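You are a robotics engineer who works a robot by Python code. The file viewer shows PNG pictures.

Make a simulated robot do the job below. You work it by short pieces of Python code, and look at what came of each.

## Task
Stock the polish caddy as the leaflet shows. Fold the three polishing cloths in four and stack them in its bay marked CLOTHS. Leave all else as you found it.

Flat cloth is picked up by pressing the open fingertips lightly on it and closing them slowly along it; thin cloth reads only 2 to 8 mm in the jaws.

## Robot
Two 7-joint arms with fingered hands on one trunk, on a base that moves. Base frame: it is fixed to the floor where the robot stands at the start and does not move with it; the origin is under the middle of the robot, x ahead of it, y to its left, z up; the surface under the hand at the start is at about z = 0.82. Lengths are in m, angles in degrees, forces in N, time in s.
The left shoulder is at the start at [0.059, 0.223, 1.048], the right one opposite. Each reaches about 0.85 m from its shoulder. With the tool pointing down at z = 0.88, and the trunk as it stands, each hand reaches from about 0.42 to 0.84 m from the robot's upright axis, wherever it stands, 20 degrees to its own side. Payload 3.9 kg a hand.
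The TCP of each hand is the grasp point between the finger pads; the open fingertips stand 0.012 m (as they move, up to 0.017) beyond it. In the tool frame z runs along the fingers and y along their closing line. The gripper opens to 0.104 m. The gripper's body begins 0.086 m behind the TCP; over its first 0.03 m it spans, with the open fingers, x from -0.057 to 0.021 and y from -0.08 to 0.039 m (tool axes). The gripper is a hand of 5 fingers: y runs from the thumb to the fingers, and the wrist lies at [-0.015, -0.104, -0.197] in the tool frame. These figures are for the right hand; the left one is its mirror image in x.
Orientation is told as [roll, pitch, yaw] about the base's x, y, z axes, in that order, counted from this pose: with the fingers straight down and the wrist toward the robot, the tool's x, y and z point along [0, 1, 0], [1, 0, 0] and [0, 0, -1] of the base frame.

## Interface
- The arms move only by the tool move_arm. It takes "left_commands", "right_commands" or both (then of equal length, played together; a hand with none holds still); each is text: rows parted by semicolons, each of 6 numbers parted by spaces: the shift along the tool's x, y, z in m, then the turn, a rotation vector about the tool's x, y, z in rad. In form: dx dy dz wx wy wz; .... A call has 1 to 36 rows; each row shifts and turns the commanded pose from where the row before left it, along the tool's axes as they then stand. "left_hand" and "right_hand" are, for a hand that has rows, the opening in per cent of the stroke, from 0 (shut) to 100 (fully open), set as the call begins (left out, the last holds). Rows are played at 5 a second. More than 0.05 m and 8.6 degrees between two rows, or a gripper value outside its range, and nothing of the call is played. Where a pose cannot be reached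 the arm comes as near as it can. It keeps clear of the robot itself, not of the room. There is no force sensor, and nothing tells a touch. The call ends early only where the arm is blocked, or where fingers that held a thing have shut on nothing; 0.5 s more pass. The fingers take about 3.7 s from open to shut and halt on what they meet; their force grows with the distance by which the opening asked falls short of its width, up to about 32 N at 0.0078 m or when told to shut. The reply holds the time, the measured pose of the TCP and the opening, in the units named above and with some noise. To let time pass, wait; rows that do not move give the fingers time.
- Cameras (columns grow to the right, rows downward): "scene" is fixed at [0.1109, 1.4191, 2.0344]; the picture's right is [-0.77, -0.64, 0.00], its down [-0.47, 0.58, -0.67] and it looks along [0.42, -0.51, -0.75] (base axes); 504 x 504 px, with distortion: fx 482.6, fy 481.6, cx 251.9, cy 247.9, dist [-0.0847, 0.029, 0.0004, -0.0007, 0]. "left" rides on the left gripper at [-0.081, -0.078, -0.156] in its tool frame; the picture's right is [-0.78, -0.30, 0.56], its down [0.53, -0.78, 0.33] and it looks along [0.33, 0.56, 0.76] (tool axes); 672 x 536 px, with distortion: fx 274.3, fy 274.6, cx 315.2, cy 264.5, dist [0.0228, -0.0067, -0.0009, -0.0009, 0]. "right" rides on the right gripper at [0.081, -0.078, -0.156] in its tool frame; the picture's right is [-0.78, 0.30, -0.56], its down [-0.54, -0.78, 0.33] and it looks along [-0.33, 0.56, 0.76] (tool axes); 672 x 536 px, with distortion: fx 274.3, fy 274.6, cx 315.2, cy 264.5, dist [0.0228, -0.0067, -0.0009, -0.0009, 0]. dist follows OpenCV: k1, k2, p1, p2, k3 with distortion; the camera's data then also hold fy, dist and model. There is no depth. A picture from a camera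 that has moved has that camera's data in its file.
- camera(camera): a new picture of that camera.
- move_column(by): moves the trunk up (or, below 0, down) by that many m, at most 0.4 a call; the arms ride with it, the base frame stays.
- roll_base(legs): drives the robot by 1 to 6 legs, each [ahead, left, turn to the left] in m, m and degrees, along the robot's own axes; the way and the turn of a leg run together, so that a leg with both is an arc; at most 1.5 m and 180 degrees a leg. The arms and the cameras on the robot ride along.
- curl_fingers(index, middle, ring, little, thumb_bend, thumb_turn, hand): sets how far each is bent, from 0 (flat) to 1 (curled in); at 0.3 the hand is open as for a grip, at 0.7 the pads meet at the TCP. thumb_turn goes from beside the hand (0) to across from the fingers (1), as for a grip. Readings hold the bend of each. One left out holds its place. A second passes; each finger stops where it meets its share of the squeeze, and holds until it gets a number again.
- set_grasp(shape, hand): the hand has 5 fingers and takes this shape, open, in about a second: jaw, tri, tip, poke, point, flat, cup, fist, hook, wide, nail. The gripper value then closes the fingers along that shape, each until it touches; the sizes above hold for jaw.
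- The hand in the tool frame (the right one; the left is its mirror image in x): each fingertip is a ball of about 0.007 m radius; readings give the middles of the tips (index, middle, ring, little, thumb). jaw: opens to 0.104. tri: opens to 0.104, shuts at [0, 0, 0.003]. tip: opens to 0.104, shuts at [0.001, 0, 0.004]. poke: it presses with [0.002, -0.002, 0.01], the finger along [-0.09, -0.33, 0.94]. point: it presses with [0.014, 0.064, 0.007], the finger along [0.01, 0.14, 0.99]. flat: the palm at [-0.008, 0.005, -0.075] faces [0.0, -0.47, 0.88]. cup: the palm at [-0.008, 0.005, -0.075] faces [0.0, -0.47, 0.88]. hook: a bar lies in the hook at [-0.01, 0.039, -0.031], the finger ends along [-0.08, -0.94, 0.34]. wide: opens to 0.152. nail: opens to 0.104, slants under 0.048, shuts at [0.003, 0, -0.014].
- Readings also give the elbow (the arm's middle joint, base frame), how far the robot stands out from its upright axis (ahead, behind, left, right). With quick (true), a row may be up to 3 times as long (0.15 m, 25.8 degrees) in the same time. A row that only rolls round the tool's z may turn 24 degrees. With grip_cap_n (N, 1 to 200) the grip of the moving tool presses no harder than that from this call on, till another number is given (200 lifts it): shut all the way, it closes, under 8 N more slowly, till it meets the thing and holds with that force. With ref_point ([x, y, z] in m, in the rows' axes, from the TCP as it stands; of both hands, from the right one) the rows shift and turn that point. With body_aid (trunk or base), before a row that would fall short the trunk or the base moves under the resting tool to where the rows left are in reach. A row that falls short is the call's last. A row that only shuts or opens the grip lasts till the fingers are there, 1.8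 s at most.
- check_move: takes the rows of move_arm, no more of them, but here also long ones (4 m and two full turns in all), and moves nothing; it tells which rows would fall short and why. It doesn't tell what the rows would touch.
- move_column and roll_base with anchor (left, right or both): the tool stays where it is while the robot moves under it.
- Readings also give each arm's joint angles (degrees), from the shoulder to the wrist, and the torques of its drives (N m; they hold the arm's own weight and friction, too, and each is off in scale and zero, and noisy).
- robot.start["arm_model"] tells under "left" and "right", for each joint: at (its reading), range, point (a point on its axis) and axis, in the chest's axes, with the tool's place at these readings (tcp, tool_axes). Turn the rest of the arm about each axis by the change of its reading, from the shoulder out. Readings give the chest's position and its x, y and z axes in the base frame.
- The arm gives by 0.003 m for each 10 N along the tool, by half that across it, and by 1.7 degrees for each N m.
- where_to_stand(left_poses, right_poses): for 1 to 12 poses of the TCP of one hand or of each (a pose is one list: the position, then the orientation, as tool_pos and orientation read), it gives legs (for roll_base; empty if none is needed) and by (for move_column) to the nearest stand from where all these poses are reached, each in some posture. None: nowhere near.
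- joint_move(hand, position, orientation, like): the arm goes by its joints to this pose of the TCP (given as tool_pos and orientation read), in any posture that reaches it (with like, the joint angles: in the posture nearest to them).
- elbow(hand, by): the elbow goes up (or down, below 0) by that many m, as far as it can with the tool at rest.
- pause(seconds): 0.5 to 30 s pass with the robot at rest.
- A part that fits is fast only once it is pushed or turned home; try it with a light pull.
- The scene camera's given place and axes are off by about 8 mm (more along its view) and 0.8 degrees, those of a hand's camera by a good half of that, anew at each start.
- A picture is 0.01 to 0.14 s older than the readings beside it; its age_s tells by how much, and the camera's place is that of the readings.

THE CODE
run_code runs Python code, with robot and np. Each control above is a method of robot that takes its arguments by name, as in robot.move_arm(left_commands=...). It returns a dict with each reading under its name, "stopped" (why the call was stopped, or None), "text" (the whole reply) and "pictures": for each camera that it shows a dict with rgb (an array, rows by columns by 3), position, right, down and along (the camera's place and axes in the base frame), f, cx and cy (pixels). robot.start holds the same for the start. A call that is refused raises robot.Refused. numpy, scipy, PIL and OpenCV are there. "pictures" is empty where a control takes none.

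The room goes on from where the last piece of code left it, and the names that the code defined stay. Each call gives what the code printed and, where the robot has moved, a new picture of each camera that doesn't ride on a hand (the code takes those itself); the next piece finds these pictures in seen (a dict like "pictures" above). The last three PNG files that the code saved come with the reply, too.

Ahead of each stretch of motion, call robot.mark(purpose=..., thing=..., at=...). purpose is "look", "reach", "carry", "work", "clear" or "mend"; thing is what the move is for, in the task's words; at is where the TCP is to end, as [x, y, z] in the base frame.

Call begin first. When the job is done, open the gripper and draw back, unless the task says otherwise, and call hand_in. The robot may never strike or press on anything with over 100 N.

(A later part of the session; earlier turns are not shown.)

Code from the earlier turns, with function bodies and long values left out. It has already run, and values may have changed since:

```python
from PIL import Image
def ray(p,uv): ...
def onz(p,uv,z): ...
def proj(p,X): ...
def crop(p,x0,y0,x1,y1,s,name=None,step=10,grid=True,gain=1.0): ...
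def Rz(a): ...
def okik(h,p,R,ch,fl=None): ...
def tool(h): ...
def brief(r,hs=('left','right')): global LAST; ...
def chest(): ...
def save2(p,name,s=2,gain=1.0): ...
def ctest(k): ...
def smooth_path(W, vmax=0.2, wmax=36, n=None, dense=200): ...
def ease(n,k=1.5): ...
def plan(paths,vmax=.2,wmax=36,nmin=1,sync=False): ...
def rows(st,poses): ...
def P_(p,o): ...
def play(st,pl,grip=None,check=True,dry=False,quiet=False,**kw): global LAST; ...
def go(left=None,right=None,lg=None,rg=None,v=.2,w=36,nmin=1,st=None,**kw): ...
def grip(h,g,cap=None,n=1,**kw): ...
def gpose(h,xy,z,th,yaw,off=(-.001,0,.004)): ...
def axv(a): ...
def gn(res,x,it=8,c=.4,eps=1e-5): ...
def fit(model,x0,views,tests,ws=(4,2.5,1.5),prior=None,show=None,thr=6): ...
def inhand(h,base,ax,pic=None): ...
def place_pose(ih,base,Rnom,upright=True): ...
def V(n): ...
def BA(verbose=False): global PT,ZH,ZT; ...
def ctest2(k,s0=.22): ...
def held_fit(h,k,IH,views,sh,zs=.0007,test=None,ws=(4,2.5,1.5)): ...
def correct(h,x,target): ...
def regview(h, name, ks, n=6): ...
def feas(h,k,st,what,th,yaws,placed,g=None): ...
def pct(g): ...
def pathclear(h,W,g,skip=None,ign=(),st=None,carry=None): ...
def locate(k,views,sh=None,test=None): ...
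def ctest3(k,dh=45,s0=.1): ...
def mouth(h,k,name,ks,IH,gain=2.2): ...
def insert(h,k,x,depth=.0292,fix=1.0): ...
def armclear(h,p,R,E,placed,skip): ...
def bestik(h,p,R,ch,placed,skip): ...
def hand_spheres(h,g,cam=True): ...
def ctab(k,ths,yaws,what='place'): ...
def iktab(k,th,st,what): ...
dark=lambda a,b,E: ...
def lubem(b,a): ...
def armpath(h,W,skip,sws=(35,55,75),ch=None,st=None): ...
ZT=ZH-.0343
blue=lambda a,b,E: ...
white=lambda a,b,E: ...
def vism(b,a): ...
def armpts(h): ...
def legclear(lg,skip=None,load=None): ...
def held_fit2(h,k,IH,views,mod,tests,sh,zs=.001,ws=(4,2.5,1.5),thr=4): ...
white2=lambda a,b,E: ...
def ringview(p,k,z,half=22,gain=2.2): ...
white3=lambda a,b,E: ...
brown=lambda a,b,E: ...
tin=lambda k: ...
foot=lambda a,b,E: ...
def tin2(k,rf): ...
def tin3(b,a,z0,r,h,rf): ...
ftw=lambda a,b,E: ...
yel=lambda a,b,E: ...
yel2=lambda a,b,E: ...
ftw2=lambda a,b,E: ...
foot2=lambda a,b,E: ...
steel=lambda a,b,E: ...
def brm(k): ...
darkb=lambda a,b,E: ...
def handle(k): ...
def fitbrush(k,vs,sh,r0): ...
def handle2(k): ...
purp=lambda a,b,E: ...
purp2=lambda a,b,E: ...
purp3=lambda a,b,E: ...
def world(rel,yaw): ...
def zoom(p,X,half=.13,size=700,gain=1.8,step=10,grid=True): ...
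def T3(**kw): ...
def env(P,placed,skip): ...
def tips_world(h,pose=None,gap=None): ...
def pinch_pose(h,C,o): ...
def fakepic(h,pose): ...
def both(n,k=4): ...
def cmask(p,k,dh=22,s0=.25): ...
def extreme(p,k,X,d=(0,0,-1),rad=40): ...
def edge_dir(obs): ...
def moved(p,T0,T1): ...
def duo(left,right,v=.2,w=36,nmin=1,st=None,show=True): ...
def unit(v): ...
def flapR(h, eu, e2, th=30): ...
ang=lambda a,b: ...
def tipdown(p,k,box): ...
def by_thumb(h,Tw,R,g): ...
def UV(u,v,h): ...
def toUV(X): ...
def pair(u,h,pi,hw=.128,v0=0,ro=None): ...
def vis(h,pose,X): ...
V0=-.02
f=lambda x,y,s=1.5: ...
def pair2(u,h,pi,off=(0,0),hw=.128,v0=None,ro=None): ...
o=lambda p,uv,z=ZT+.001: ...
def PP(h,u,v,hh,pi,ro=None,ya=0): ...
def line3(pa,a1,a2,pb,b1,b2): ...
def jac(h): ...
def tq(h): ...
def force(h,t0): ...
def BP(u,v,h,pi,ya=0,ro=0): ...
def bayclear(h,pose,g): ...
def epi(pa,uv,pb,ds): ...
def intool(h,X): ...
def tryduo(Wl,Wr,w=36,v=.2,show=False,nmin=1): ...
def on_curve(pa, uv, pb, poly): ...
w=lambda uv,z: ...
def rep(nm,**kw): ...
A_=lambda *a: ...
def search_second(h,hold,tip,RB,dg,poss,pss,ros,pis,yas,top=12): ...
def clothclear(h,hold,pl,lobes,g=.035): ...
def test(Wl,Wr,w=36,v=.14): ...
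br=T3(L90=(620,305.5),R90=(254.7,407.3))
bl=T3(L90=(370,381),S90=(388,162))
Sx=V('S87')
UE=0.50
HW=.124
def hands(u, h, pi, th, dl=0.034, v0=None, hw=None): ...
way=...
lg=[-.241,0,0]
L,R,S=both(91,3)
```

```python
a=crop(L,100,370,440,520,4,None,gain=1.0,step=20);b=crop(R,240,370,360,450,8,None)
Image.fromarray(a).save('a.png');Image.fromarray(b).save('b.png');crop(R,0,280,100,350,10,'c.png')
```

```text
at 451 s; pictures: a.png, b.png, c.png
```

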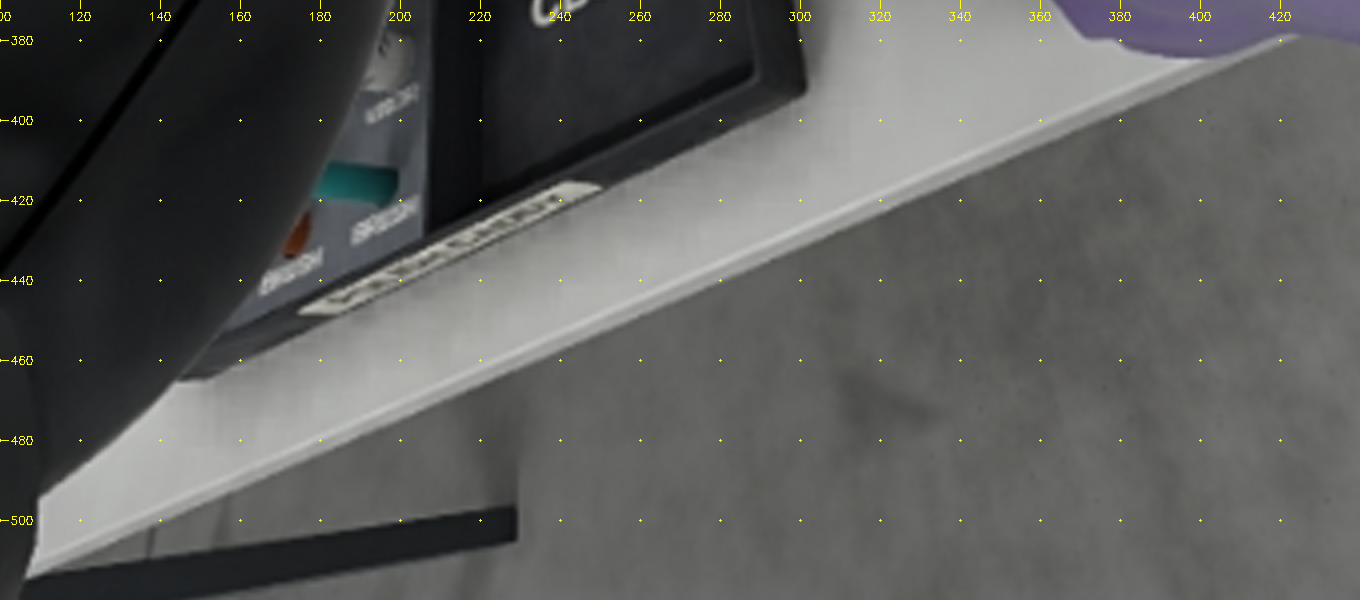

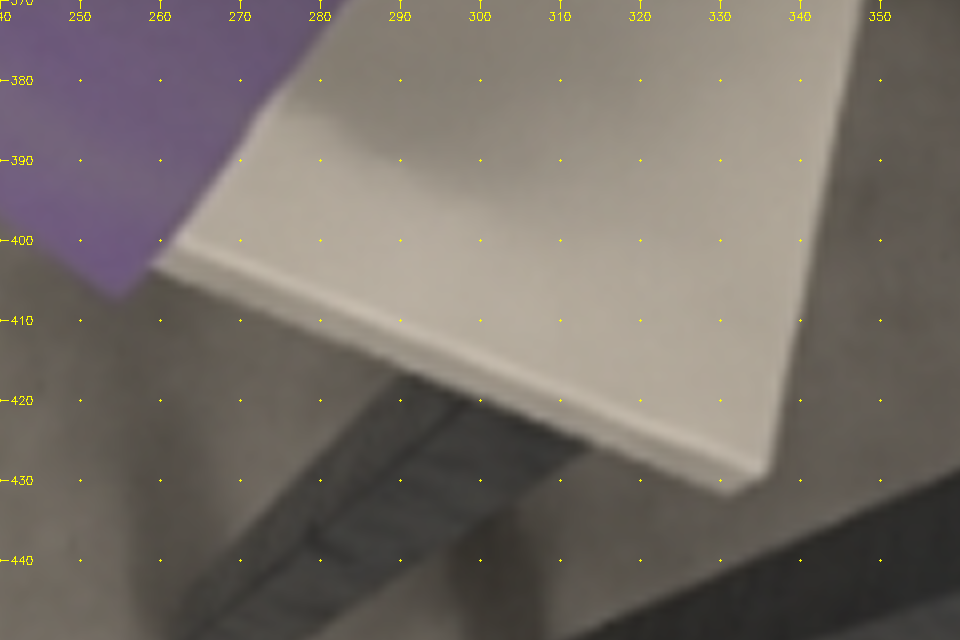

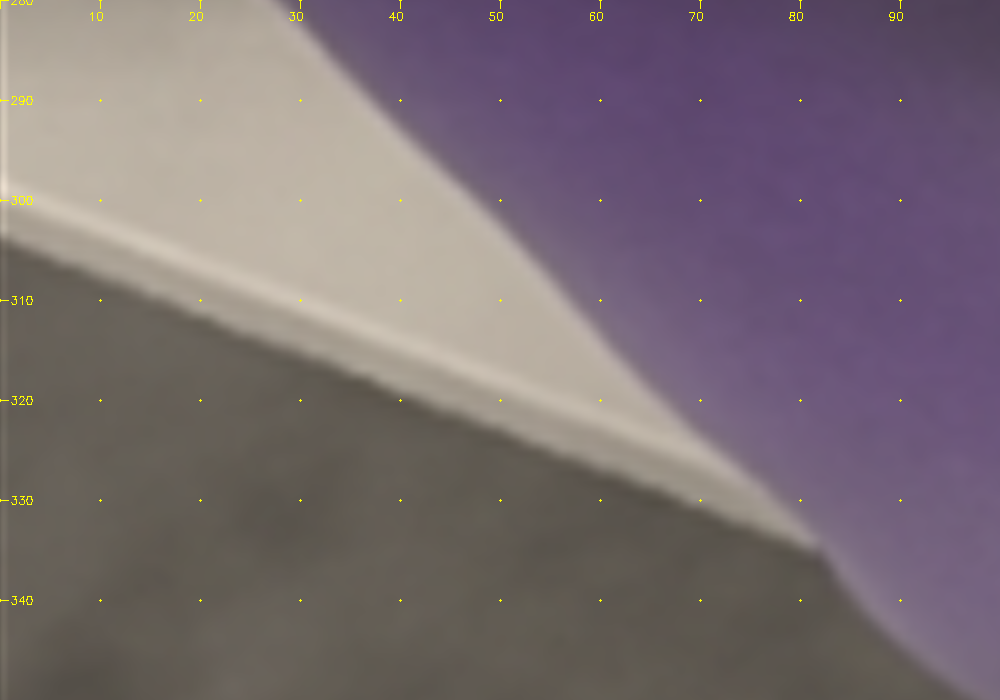

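```python
pts=[]
for p,uvs in((L,[(160,488),(240,455),(320,420.5),(380,393.5)]),(R,[(10,304),(40,315.7),(70,327.3),(270,403.7),(300,415.5),(335.5,429.5)])):
    for uv in uvs:
        X=onz(p,np.array(uv,float),ZT-.001);pts.append(X);print(uv,X,toUV(X))
pts=np.array(pts);print(np.polyfit(pts[:,1],pts[:,0],1))
```

```text
(160, 488) [0.4206 0.6777 0.8212] [ 0.4949  0.7477 -0.001 ]
(240, 455) [0.3965 0.4366 0.8212] [ 0.4915  0.5055 -0.001 ]
(320, 420.5) [0.3794 0.2394 0.8212] [ 0.4914  0.3075 -0.001 ]
(380, 393.5) [0.3705 0.1129 0.8212] [ 0.4933  0.1807 -0.001 ]
(10, 304) [0.3808 0.2437 0.8212] [ 0.4924  0.3119 -0.001 ]
(40, 315.7) [0.376  0.1909 0.8212] [ 0.4921  0.2589 -0.001 ]
(70, 327.3) [0.3712 0.1378 0.8212] [ 0.4918  0.2056 -0.001 ]
(270, 403.7) [ 0.3406 -0.2275  0.8212] [ 0.4925 -0.161  -0.001 ]
(300, 415.5) [ 0.3357 -0.2841  0.8212] [ 0.4925 -0.2178 -0.001 ]
(335.5, 429.5) [ 0.33   -0.3513  0.8212] [ 0.4925 -0.2853 -0.001 ]
[0.0866 0.3599]
at 451 s; pictures: none, as the robot has not moved
```

```python
UE=.4923
way=[(UE-.05,.31,-8,0),(UE-.04,.252,-7,0),(UE+.02,.24,-6,-5),(UE+.085,.218,-5,-10),(UE+.135,.166,-5,-12),(UE+.175,.115,-5,-15)]
Wl,Wr=zip(*[hands(*w_) for w_ in way])
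x=tryduo(list(Wl),list(Wr),v=.09,show=True)
robot.mark(purpose='work',thing='lay the purple polishing cloth on the table for its first fold',at=Wl[-1][0].round(3).tolist())
play(*x);brief(robot.pause(seconds=1))
L,R,S=both(92,3)
save2(L,'a.png',1.5,1.2);save2(R,'b.png',1.5);crop(S,380,100,504,240,8,'c.png',gain=1.3)
```

```text
dist [246, 247, 249, 250, 250, 250, 250, 251, 252, 252, 252, 252, 252, 252, 252, 252, 252, 252, 252, 252, 252, 252, 252, 252]
clear 105 rows 24
{'left': [25, 24, 21, 19, 17, 16, 16, 16, 17, 21, 25, 29, 30, 30, 30, 30, 30, 30, 30, 30, 30, 30, 30, 30], 'right': [24, 22, 19, 17, 16, 15, 15, 16, 19, 23, 27, 30, 30, 30, 30, 30, 30, 30, 30, 30, 30, 30, 30, 30]}
ok rows 24 dist 0.246 0.252
t 456.3 stopped: None base [-0.1364, -0.025, -4.9] chest [-0.1484, -0.0268, 1.1786]
  left [0.5282 0.0191 0.909 ] [-5.2 -5.1 -4.8] gap 0.0 q [94.4, 24.8, -109.4, 75.5, 57.2, -46.5, 72.2] el [0.222, 0.286, 1.183]
  right [ 0.516  -0.227   0.9411] [22.  -5.2 -4.7] gap 0.0 q [79.5, 36.2, -81.0, 74.9, 65.3, -43.4, 50.7] el [0.122, -0.452, 1.12]
  NOTE ["left joints allow a turn about the tool's z of: [20.0, -80.0]", "right joints allow a turn about the tool's z of: [90.0, -70.0]"]
t 457.7 stopped: None base [-0.1363, -0.025, -4.9] chest [-0.1486, -0.0269, 1.1786]
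  left [0.5282 0.0191 0.9088] [-5.2 -5.1 -4.8] gap 0.0 q [94.4, 24.8, -109.4, 75.5, 57.1, -46.5, 72.3] el [0.222, 0.286, 1.183]
  right [ 0.516  -0.227   0.9409] [22.  -5.2 -4.7] gap 0.0 q [79.4, 36.2, -81.1, 74.9, 65.1, -43.4, 50.8] el [0.122, -0.452, 1.12]
at 458 s; pictures: scene, a.png, b.png, c.png
```

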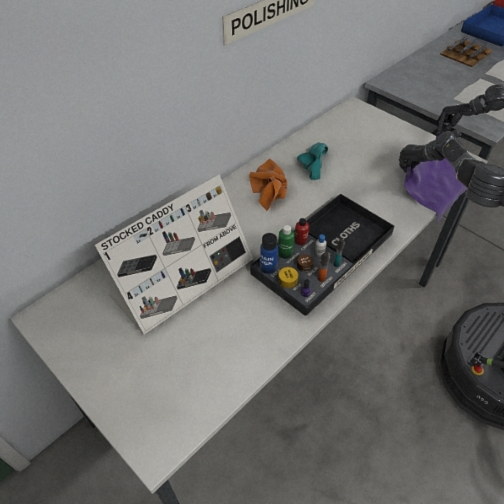

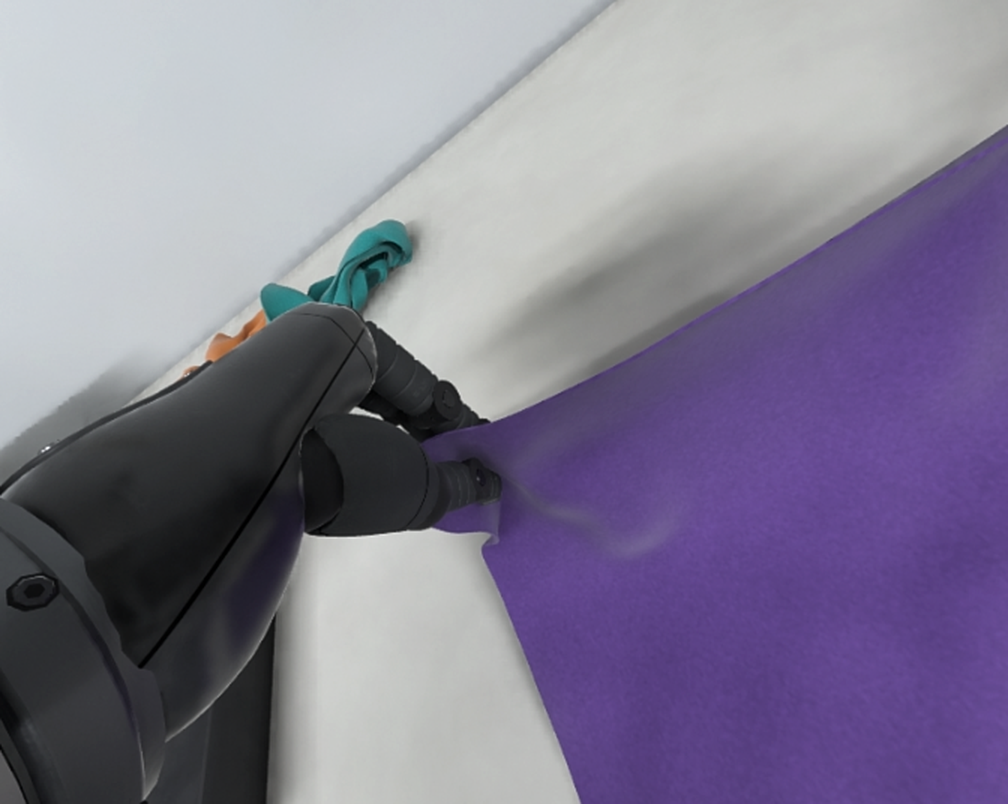

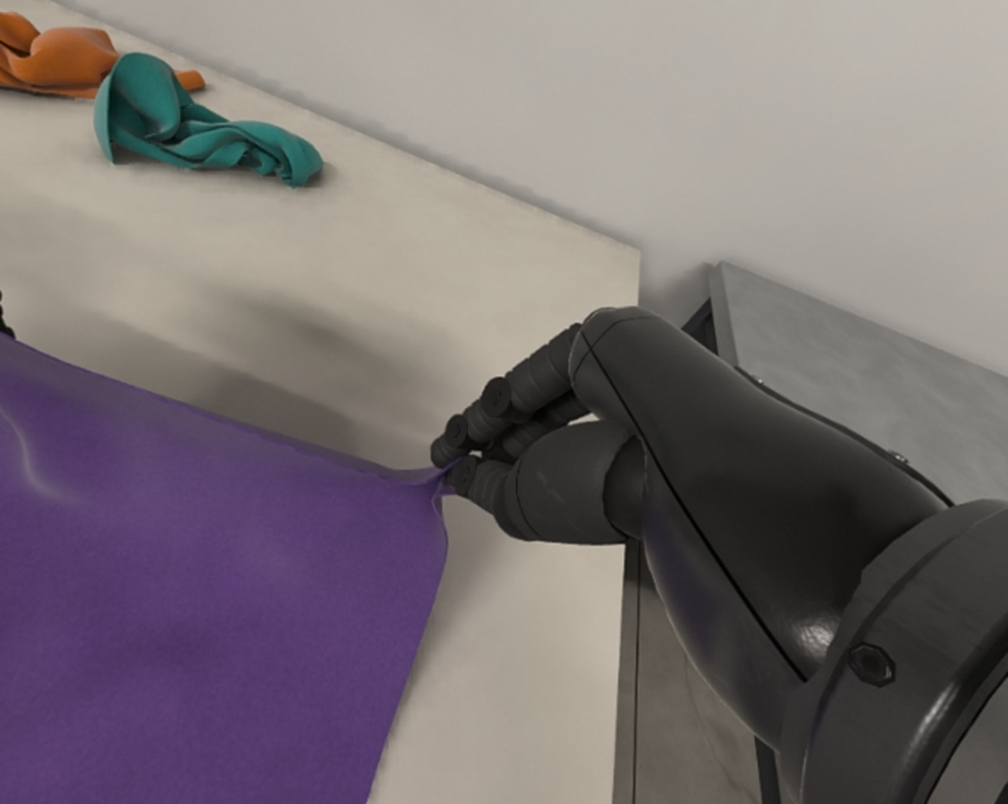

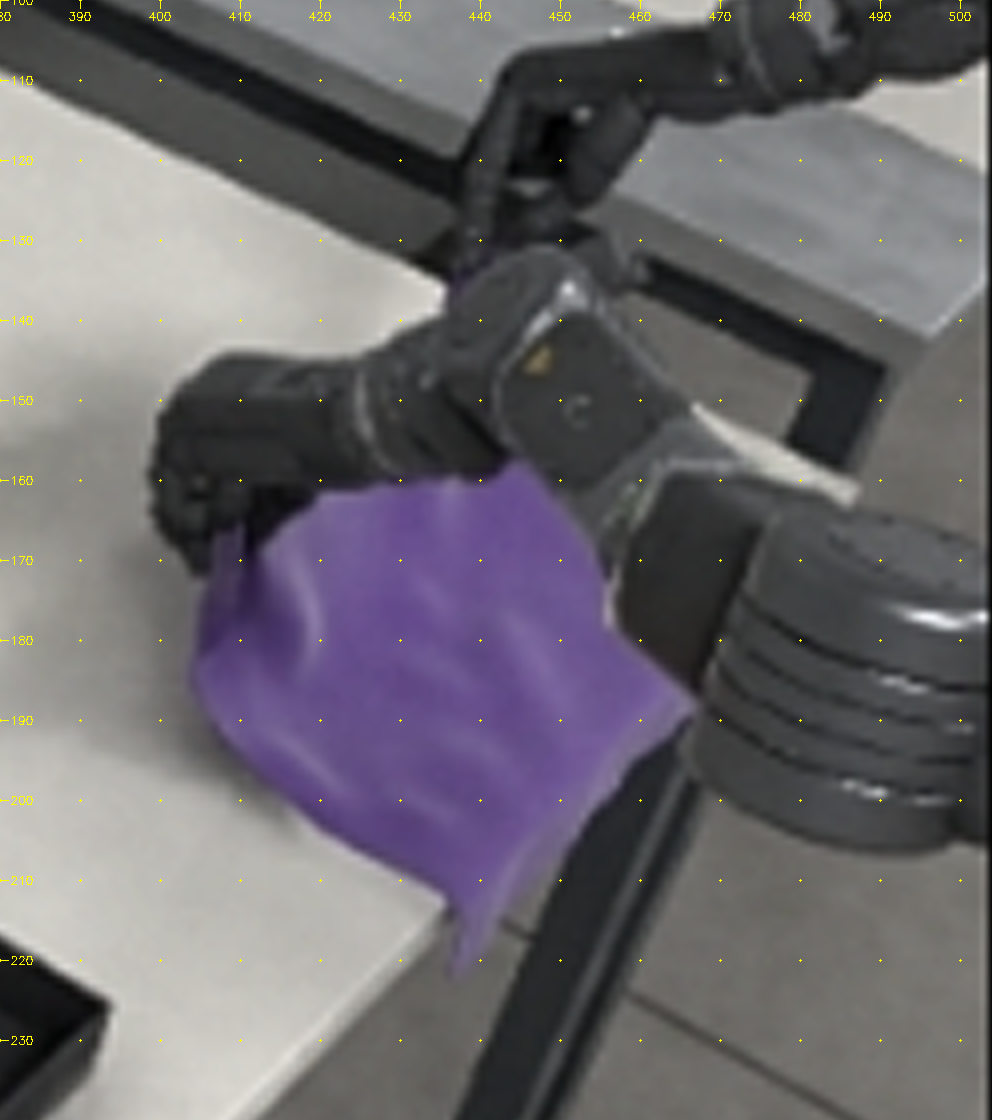

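```python
for uv in [(436,213),(420,203.5),(404.5,186),(456,178)]: print(uv,toUV(onz(S,np.array(uv,float),ZT+.002)))
print('left edge from L',[toUV(onz(L,np.array(uv,float)/1.5,ZT+.002)).round(3) for uv in[(578,800),(545,710),(510,615)]])
print('right edge from R',[toUV(onz(R,np.array(uv,float)/1.5,ZT+.002)).round(3) for uv in[(367,800),(395,715),(425,630)]])
def atv(p,uv,v):
    d=ray(p,np.array(uv,float))[0];a=toUV(p['position']);b=toUV(p['position']+d)-a;return a+b*(v-a[1])/b[1]
for v in(.13,.14,.15): print(atv(S,(437,222),v))
for uv in[(447,207),(455,198),(466,189)]:
    print(uv,[toUV(onz(S,np.array(uv,float),ZT+h)).round(3) for h in(0,-.01,-.02,-.03)])
```

```text
(436, 213) [0.4911 0.1361 0.002 ]
(420, 203.5) [0.5584 0.1338 0.002 ]
(404.5, 186) [0.6506 0.0914 0.002 ]
(456, 178) [ 0.5322 -0.0912  0.002 ]
left edge from L [array([0.54 , 0.133, 0.002]), array([0.572, 0.136, 0.002]), array([0.616, 0.139, 0.002])]
right edge from R [array([ 0.548, -0.161,  0.002]), array([ 0.581, -0.161,  0.002]), array([ 0.623, -0.162,  0.002])]
[ 0.4774  0.13   -0.0386]
[ 0.4747  0.14   -0.0293]
[ 0.4721  0.15   -0.02  ]
(447, 207) [array([0.478, 0.078, 0.   ]), array([ 0.481,  0.066, -0.01 ]), array([ 0.484,  0.054, -0.02 ]), array([ 0.487,  0.043, -0.03 ])]
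(455, 198) [array([0.481, 0.013, 0.   ]), array([ 0.484,  0.001, -0.01 ]), array([ 0.487, -0.011, -0.02 ]), array([ 0.49 , -0.024, -0.03 ])]
(466, 189) [array([ 0.474, -0.063,  0.   ]), array([ 0.477, -0.076, -0.01 ]), array([ 0.48 , -0.088, -0.02 ]), array([ 0.483, -0.101, -0.03 ])]
at 458 s; pictures: none, as the robot has not moved
```

```python
Wl,Wr=zip(*[hands(UE+.209,.112,-5,-25)])
x=tryduo(list(Wl),list(Wr),v=.04)
robot.mark(purpose='work',thing='lay the purple polishing cloth on the table for its first fold',at=Wl[-1][0].round(3).tolist())
play(*x);brief(robot.pause(seconds=.5))
L,R,S=both(93,2)
crop(S,380,140,504,240,10,'c.png',gain=1.3)
```

```text
ok rows 6 dist 0.249 0.252
t 459.2 stopped: None base [-0.1364, -0.025, -4.9] chest [-0.1482, -0.0269, 1.1786]
  left [0.5566 0.0198 0.9067] [-5.1 -4.9 -5.3] gap 0.0 q [92.8, 21.5, -108.1, 66.0, 62.3, -43.8, 64.0] el [0.227, 0.267, 1.175]
  right [ 0.5497 -0.2286  0.9373] [22.3 -4.6 -4.9] gap 0.0 q [79.6, 30.3, -79.6, 63.0, 70.4, -42.1, 42.2] el [0.141, -0.425, 1.118]
  NOTE ["left joints allow a turn about the tool's z of: [20.0, -70.0]", "right joints allow a turn about the tool's z of: [70.0, -50.0]"]
t 460.0 stopped: None base [-0.1364, -0.025, -4.9] chest [-0.1483, -0.0269, 1.1786]
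  left [0.5566 0.0198 0.9066] [-5.1 -4.9 -5.3] gap 0.0 q [92.7, 21.5, -108.1, 66.0, 62.2, -43.8, 64.1] el [0.227, 0.267, 1.175]
  right [ 0.5498 -0.2285  0.9374] [22.2 -4.6 -4.9] gap 0.0 q [79.7, 30.1, -79.5, 62.5, 71.1, -42.5, 41.4] el [0.142, -0.424, 1.118]
at 460 s; pictures: scene, c.png
```

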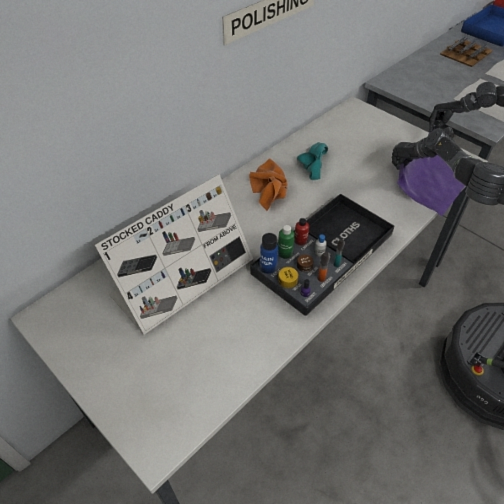

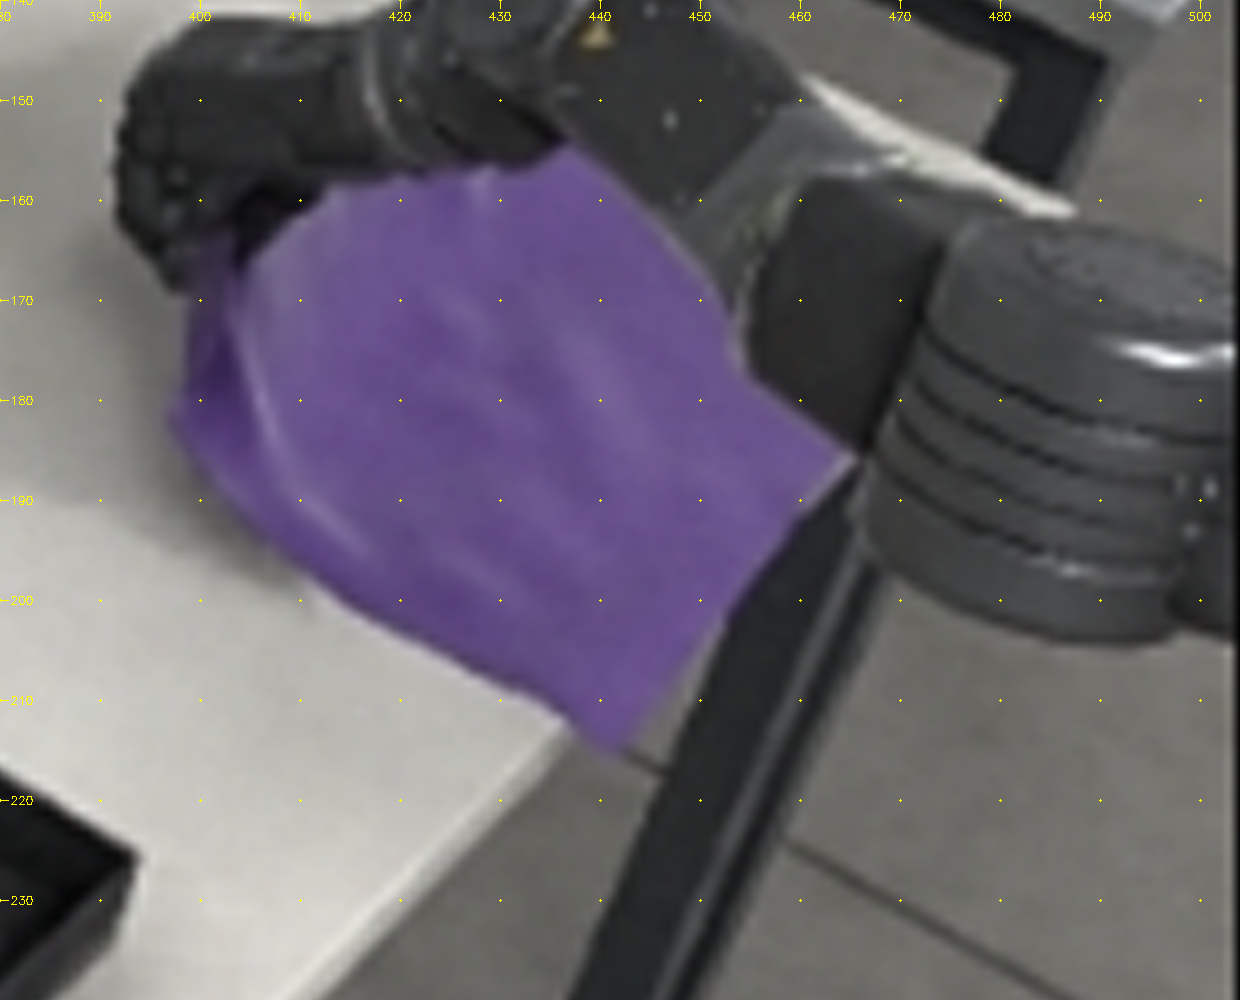

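```python
for uv in [(436.5,211.8),(420,203.5)]: print(uv,toUV(onz(S,np.array(uv,float),ZT+.002)))
print(atv(S,(441.3,216),.131))
for uv in[(447,208),(453,200),(459,192),(465.5,186)]:
    print(uv,[toUV(onz(S,np.array(uv,float),ZT+h)).round(3) for h in(0,-.005)])
print('left edge from L',[toUV(onz(L,np.array(uv,float),ZT+.002)).round(3) for uv in[(380,530)]])
save2(L,'a.png',1.5,1.2);save2(R,'b.png',1.5)
```

```text
(436.5, 211.8) [0.493  0.1294 0.002 ]
(420, 203.5) [0.5585 0.1338 0.002 ]
[ 0.4711  0.131  -0.0027]
(447, 208) [array([0.476, 0.082, 0.   ]), array([ 0.477,  0.077, -0.005])]
(453, 200) [array([0.481, 0.028, 0.   ]), array([ 0.482,  0.022, -0.005])]
(459, 192) [array([ 0.486, -0.028,  0.   ]), array([ 0.487, -0.035, -0.005])]
(465.5, 186) [array([ 0.484, -0.077,  0.   ]), array([ 0.486, -0.084, -0.005])]
left edge from L [array([0.57 , 0.139, 0.002])]
at 460 s; pictures: a.png, b.png
```

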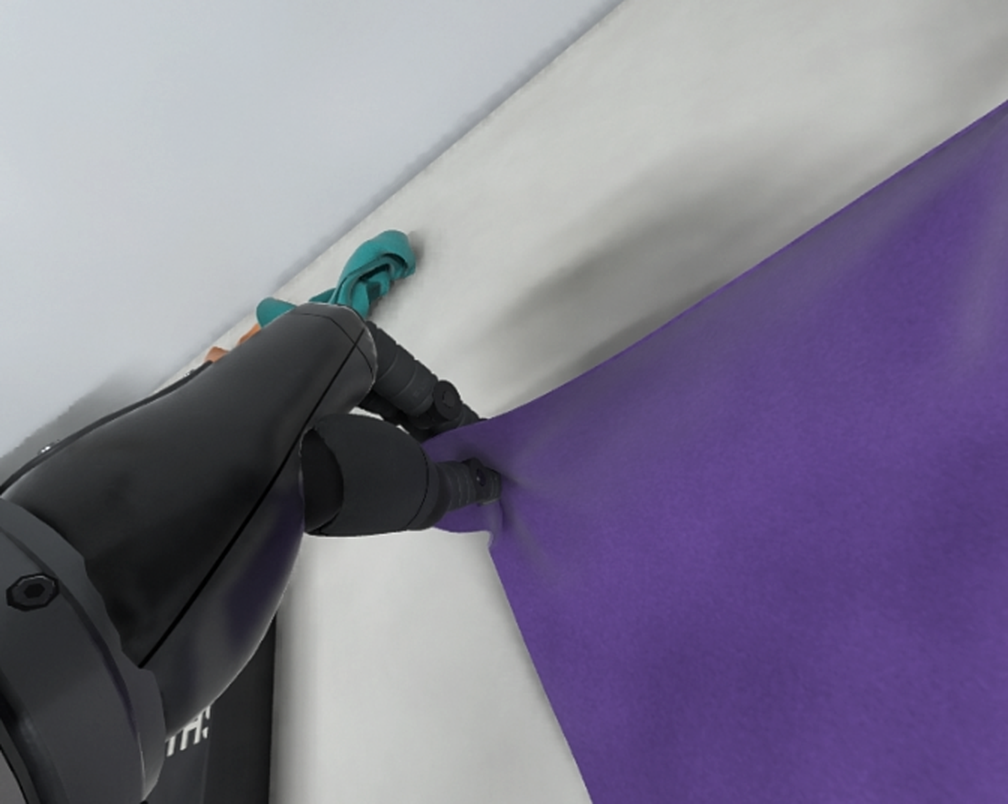

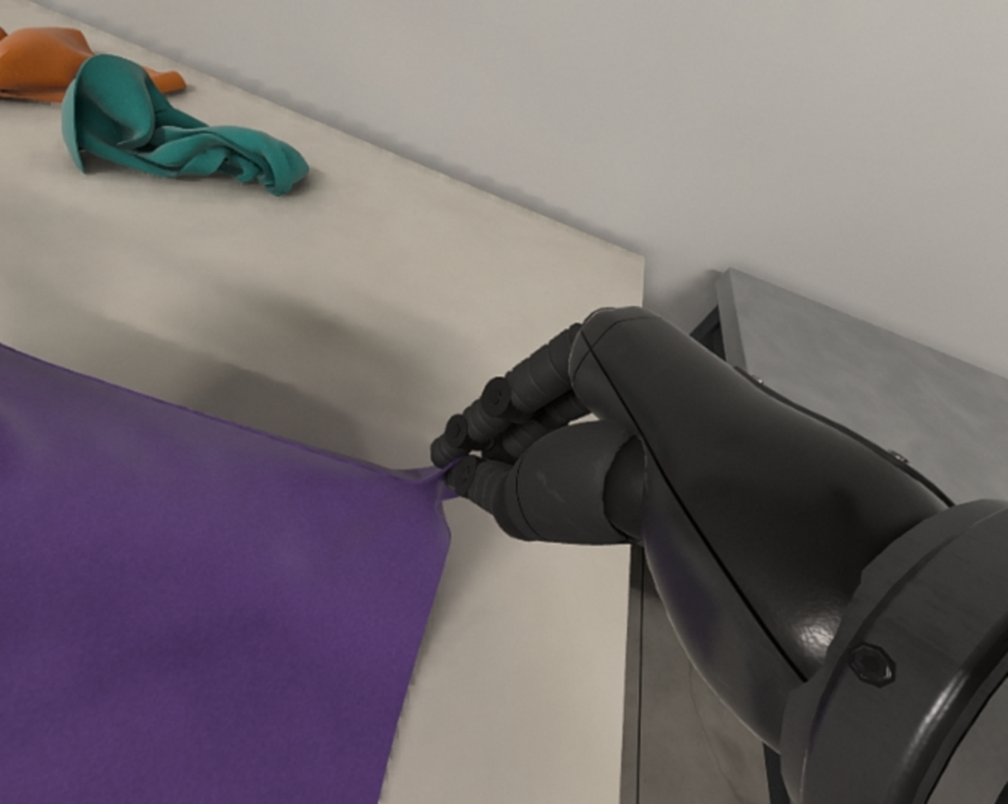

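```python
ub=.477
way=[(ub+.16,.118,-9,0),(ub+.11,.103,-14,25),(ub+.07,.072,-19,52)]
Wl,Wr=zip(*[hands(*w_) for w_ in way])
x=tryduo(list(Wl),list(Wr),v=.08,show=True)
robot.mark(purpose='work',thing='fold the purple polishing cloth in half',at=Wl[-1][0].round(3).tolist())
play(*x);brief(robot.pause(seconds=.5))
L,R,S=both(94,3)
save2(L,'a.png',1.5,1.3);save2(R,'b.png',1.5,1.2);crop(S,380,140,504,240,10,'c.png',gain=1.3)
```

```text
dist [251, 251, 251, 252, 252, 252, 252, 252, 252, 252, 252, 252, 252]
clear 113 rows 13
{'left': [30, 30, 30, 30, 30, 30, 30, 30, 30, 30, 30, 30, 30], 'right': [30, 30, 30, 30, 30, 30, 30, 30, 30, 30, 30, 30, 30]}
ok rows 13 dist 0.251 0.252
t 463.0 stopped: None base [-0.1363, -0.025, -4.9] chest [-0.1499, -0.0268, 1.1784]
  left [0.4435 0.0296 0.8774] [ -5.  -19.2  -4.9] gap 0.0 q [86.8, 35.4, -110.7, 104.0, 16.3, -59.3, 102.9] el [0.198, 0.342, 1.145]
  right [ 0.395  -0.2158  0.897 ] [ 22.  -19.1  -5. ] gap 0.0 q [60.2, 52.6, -77.5, 110.8, 17.2, -42.7, 86.4] el [0.031, -0.515, 1.068]
  NOTE ["left joints allow a turn about the tool's z of: [360.0, -120.0]", "right joints allow a turn about the tool's z of: [130.0, -340.0]"]
t 463.5 stopped: None base [-0.1364, -0.025, -4.9] chest [-0.1498, -0.0268, 1.1784]
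  left [0.4435 0.0296 0.8772] [ -5.  -19.2  -4.9] gap 0.0 q [86.7, 35.4, -110.7, 104.0, 16.3, -59.3, 102.9] el [0.198, 0.342, 1.145]
  right [ 0.395  -0.2159  0.897 ] [ 22.  -19.1  -5. ] gap 0.0 q [60.2, 52.6, -77.5, 110.8, 17.2, -42.7, 86.3] el [0.031, -0.515, 1.068]
at 464 s; pictures: scene, a.png, b.png, c.png
```

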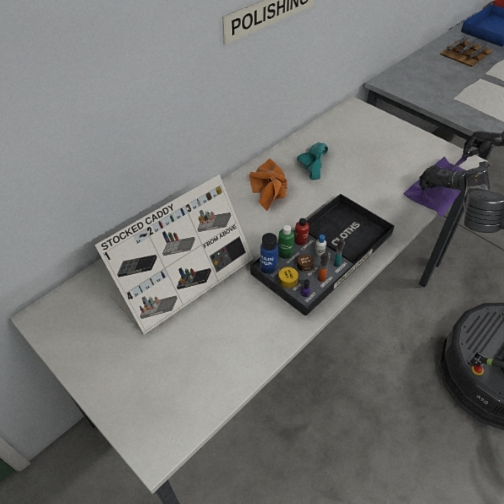

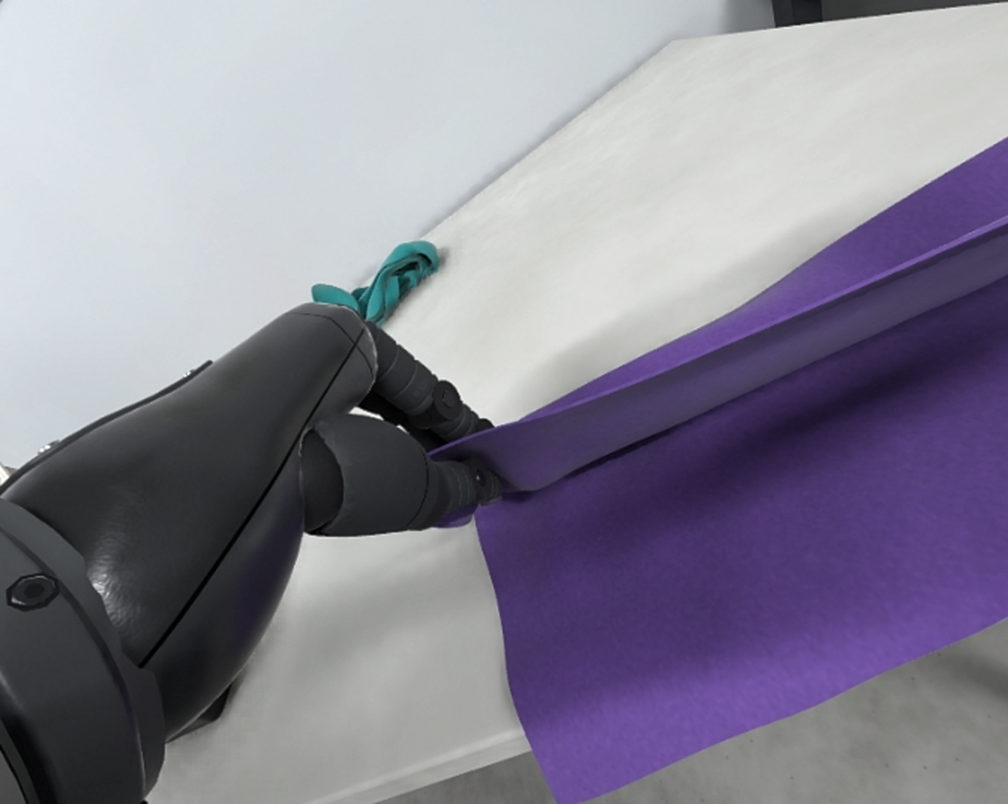

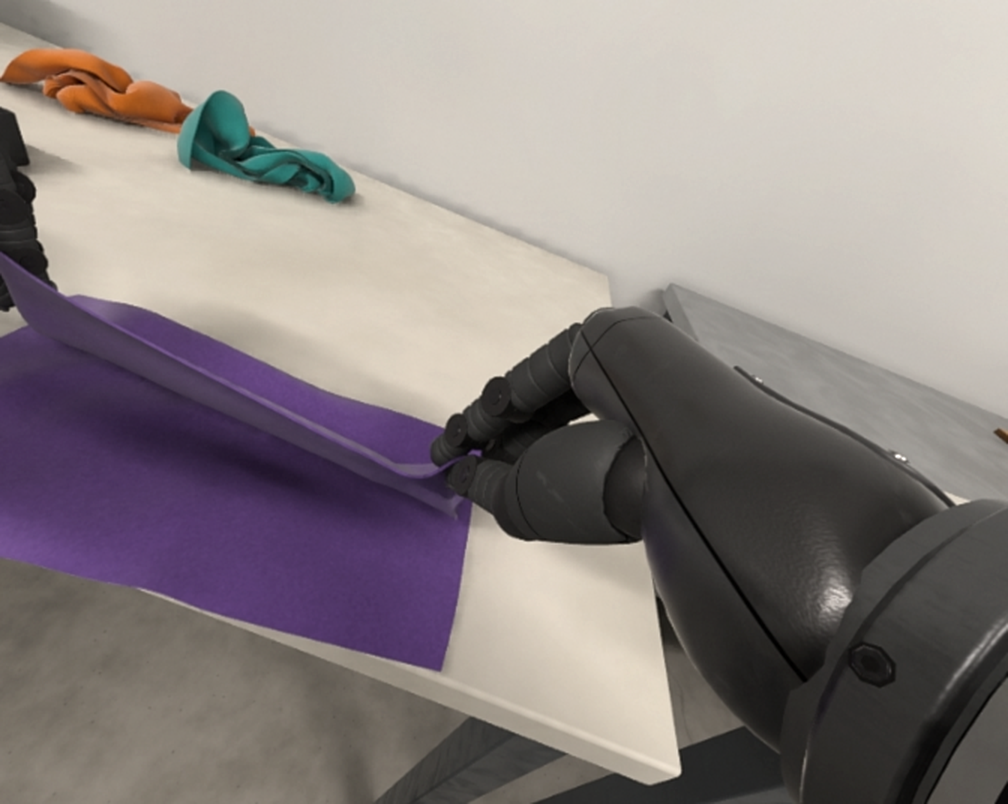

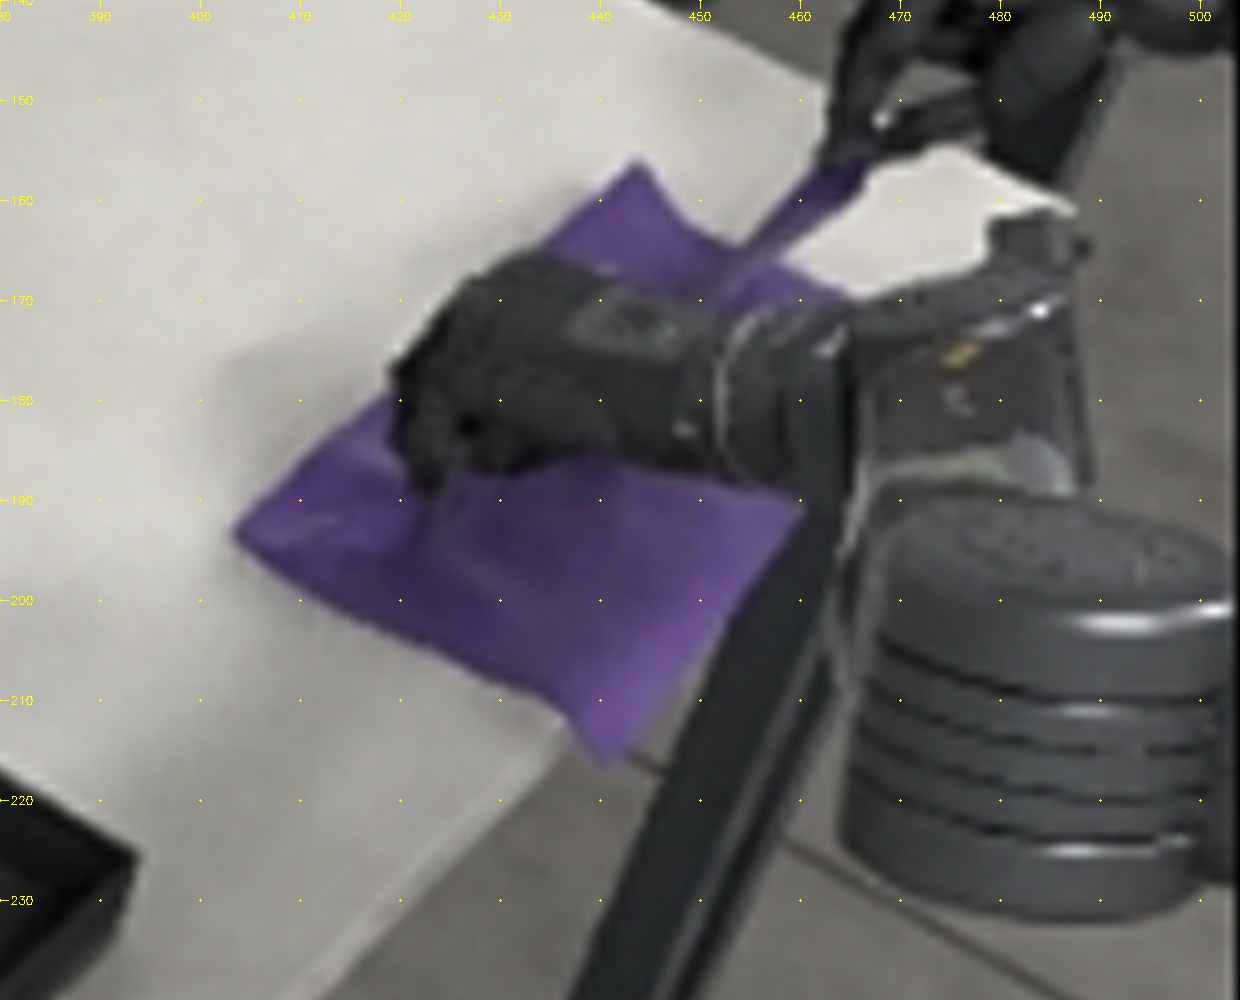

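```python
print('right corner',toUV(onz(R,np.array([441,671])/1.5,ZT+.002)))
for uv in[(300,634),(135,586),(0,556)]: print(toUV(onz(R,np.array(uv)/1.5,ZT+.002)))
print('left corner',toUV(T3(L94=(372.5,537),S94=(441,217))))
for uv in[(700,750),(850,690),(1000,622)]: print(toUV(onz(L,np.array(uv)/1.5,ZT+.001)))
print('left edge',[toUV(onz(L,np.array(uv)/1.5,ZT+.002)).round(3) for uv in[(525,730),(505,660),(490,570),(476,520)]])
print('right edge',[toUV(onz(R,np.array(uv)/1.5,ZT+.002)).round(3) for uv in[(456,610),(463,560),(470,510)]])
print('crease',[toUV(onz(S,np.array(uv,float),ZT+.012)).round(3) for uv in[(403,193.5),(443.5,156)]])
print(toUV(tool('left')[0]),toUV(tool('right')[0]))
crop(L,260,250,400,380,9,'a.png',gain=2);crop(R,250,270,370,370,10,'b.png',gain=1.7)
```

```text
right corner [ 0.4949 -0.1669  0.002 ]
[ 0.4888 -0.1029  0.002 ]
[ 0.4842 -0.0324  0.002 ]
[0.4777 0.0183 0.002 ]
[0.3452 0.0599 0.8101] [[0.4, 1.2], [-0.1, -0.1]]
left corner [ 0.4726  0.1257 -0.0122]
[0.4746 0.0693 0.001 ]
[0.4779 0.0236 0.001 ]
[ 0.4821 -0.0171  0.001 ]
left edge [array([0.493, 0.127, 0.002]), array([0.517, 0.13 , 0.002]), array([0.558, 0.13 , 0.002]), array([0.59 , 0.134, 0.002])]
right edge [array([ 0.523, -0.167,  0.002]), array([ 0.55 , -0.164,  0.002]), array([ 0.583, -0.16 ,  0.002])]
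crease [array([0.628, 0.143, 0.012]), array([ 0.631, -0.166,  0.012])]
[0.5732 0.1039 0.055 ] [ 0.5458 -0.1448  0.0748]
at 464 s; pictures: a.png, b.png
```

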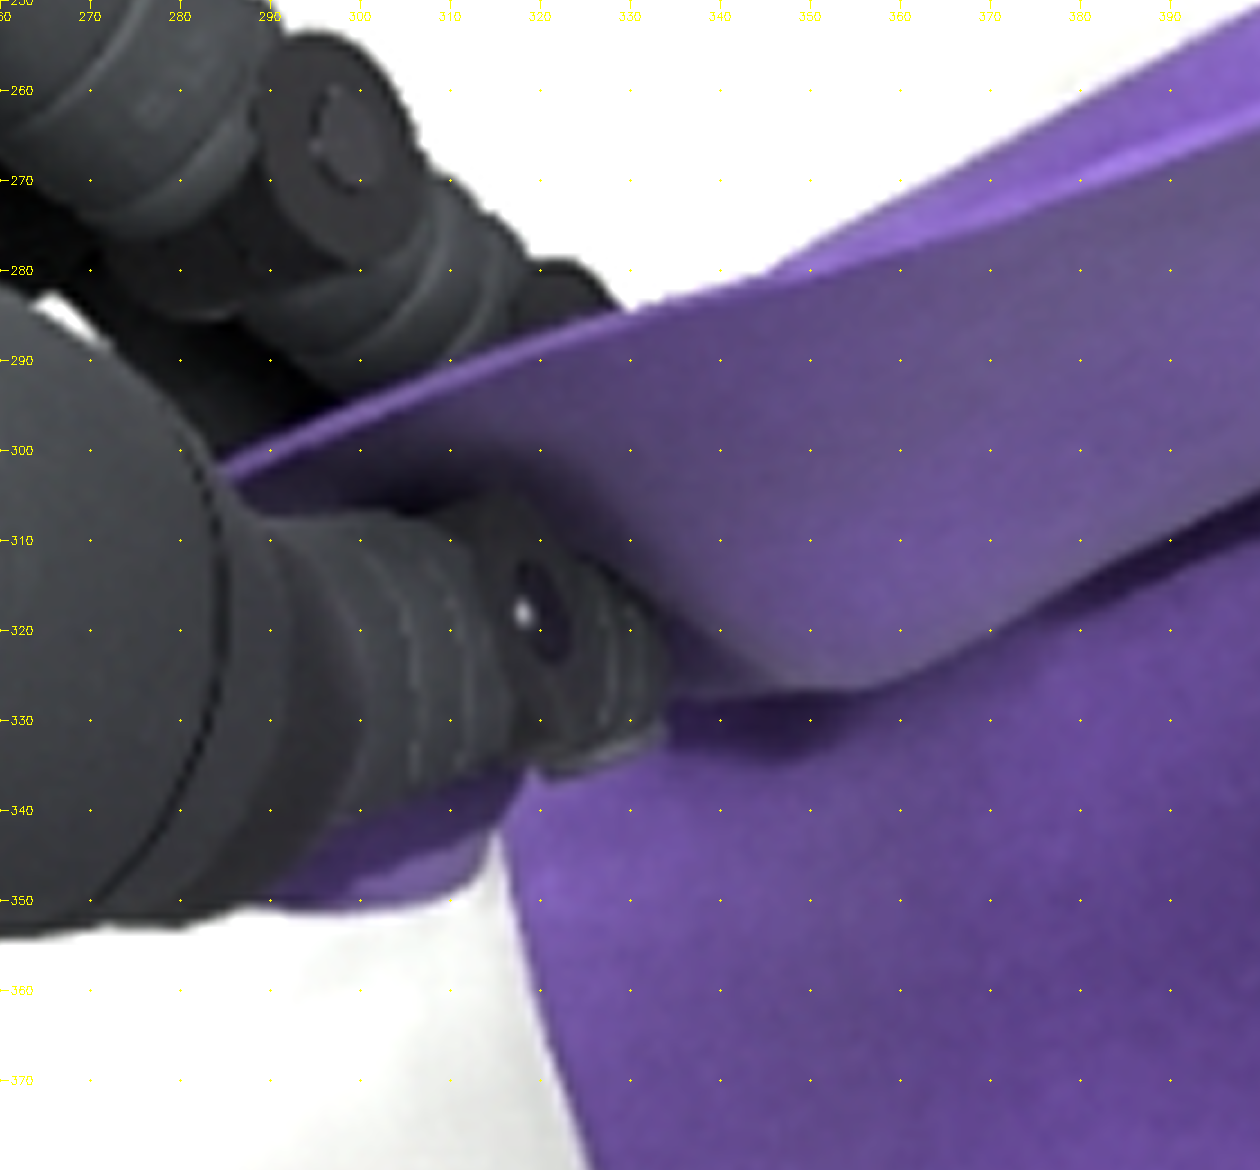

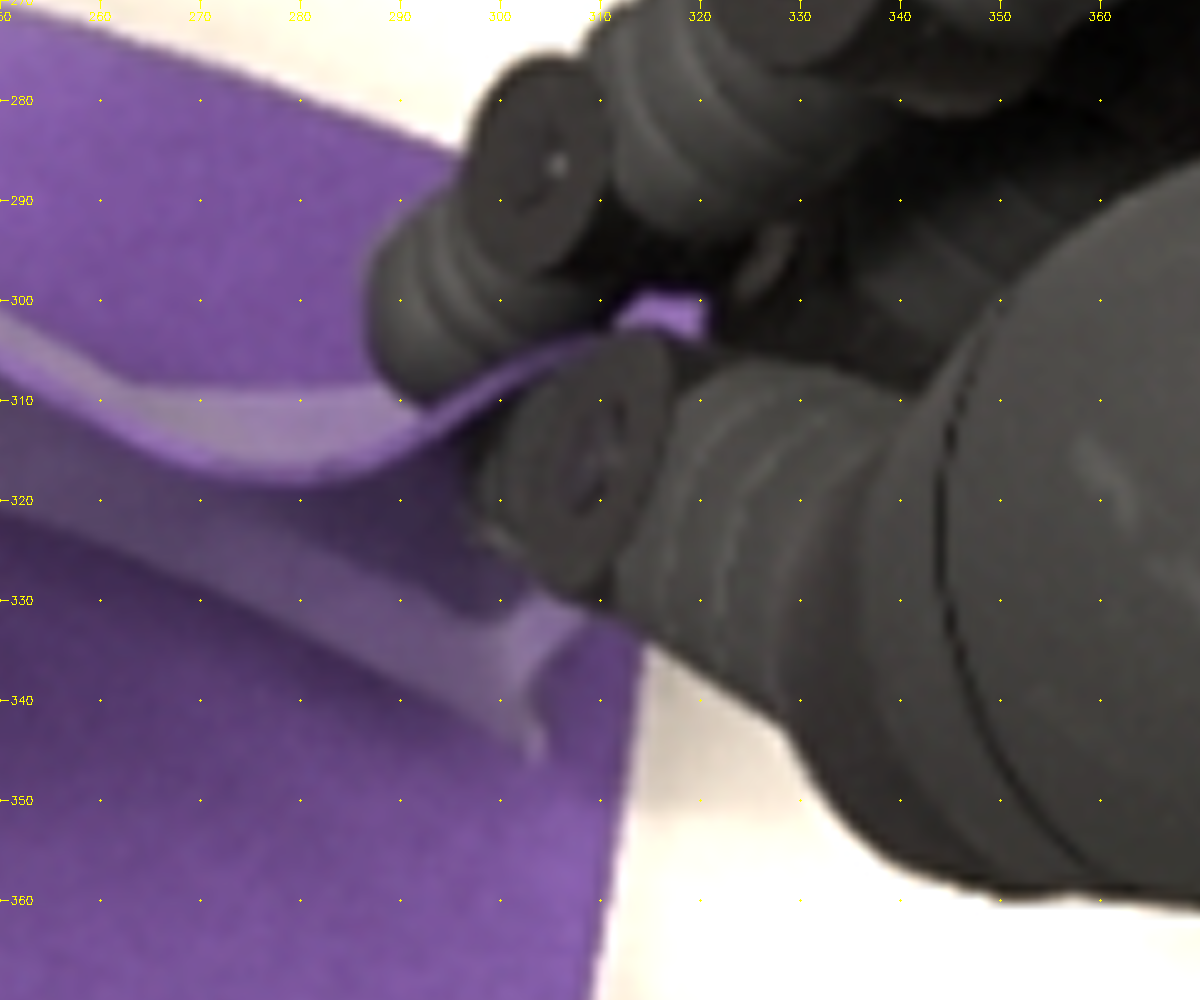

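```python
def ontool(p,h,uv,y=0):
    a=intool(h,p['position']);b=intool(h,p['position']+ray(p,np.array(uv,float))[0])-a;return (a+b*(y-a[1])/b[1]).round(4)
for uv in[(285,302),(320,287),(350,281),(390,269),(300,351),(313,347),(290,350)]: print('L',uv,ontool(L,'left',uv,-.002),ontool(L,'left',uv,-.006))
for uv in[(308,304),(295,311),(280,318),(255,307),(308,332),(303,340)]: print('R',uv,ontool(R,'right',uv,-.002),ontool(R,'right',uv,-.006))
# top edge from both cameras
Ltop=[(285,302),(330,284),(390,269),(470,236),(560,195),(672,146)]
for uv in[(2,171),(33,193),(100,228),(180,269),(250,305)]:
    X,e=on_curve(R,uv,L,Ltop);print(uv,toUV(X).round(3),round(e,1),intool('left',X).round(3))
```

```text
L (285, 302) [-0.0031 -0.002  -0.0342] [-0.0072 -0.006  -0.0403]
L (320, 287) [-0.0235 -0.002  -0.027 ] [-0.0265 -0.006  -0.0335]
L (350, 281) [-0.037  -0.002  -0.0143] [-0.0393 -0.006  -0.0216]
L (390, 269) [-0.0583 -0.002  -0.0007] [-0.0595 -0.006  -0.0087]
L (300, 351) [ 0.045  -0.002   0.0408] [ 0.0384 -0.006   0.0306]
L (313, 347) [ 0.0358 -0.002   0.0475] [ 0.0297 -0.006   0.037 ]
L (290, 350) [ 0.0458 -0.002   0.0285] [ 0.0391 -0.006   0.0189]
R (308, 304) [ 0.0113 -0.002  -0.012 ] [ 0.0149 -0.006  -0.0196]
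R (295, 311) [ 0.01   -0.002   0.0062] [ 0.0136 -0.006  -0.0025]
R (280, 318) [ 0.0091 -0.002   0.0295] [ 0.0128 -0.006   0.0196]
R (255, 307) [ 0.0281 -0.002   0.035 ] [ 0.0308 -0.006   0.0248]
R (308, 332) [-0.0145 -0.002   0.0259] [-0.0095 -0.006   0.0162]
R (303, 340) [-0.0226 -0.002   0.0455] [-0.0172 -0.006   0.0347]
(2, 171) [0.549 0.065 0.088] 0.1 [-0.042 -0.012 -0.036]
(33, 193) [0.548 0.047 0.082] 0.3 [-0.06  -0.015 -0.028]
(100, 228) [0.55  0.007 0.072] 0.2 [-0.099 -0.016 -0.015]
(180, 269) [ 0.541 -0.055  0.073] 0.2 [-0.16  -0.024 -0.014]
(250, 305) [ 0.567 -0.098  0.035] 9.4 [-0.2   -0.012  0.035]
at 464 s; pictures: none, as the robot has not moved
```

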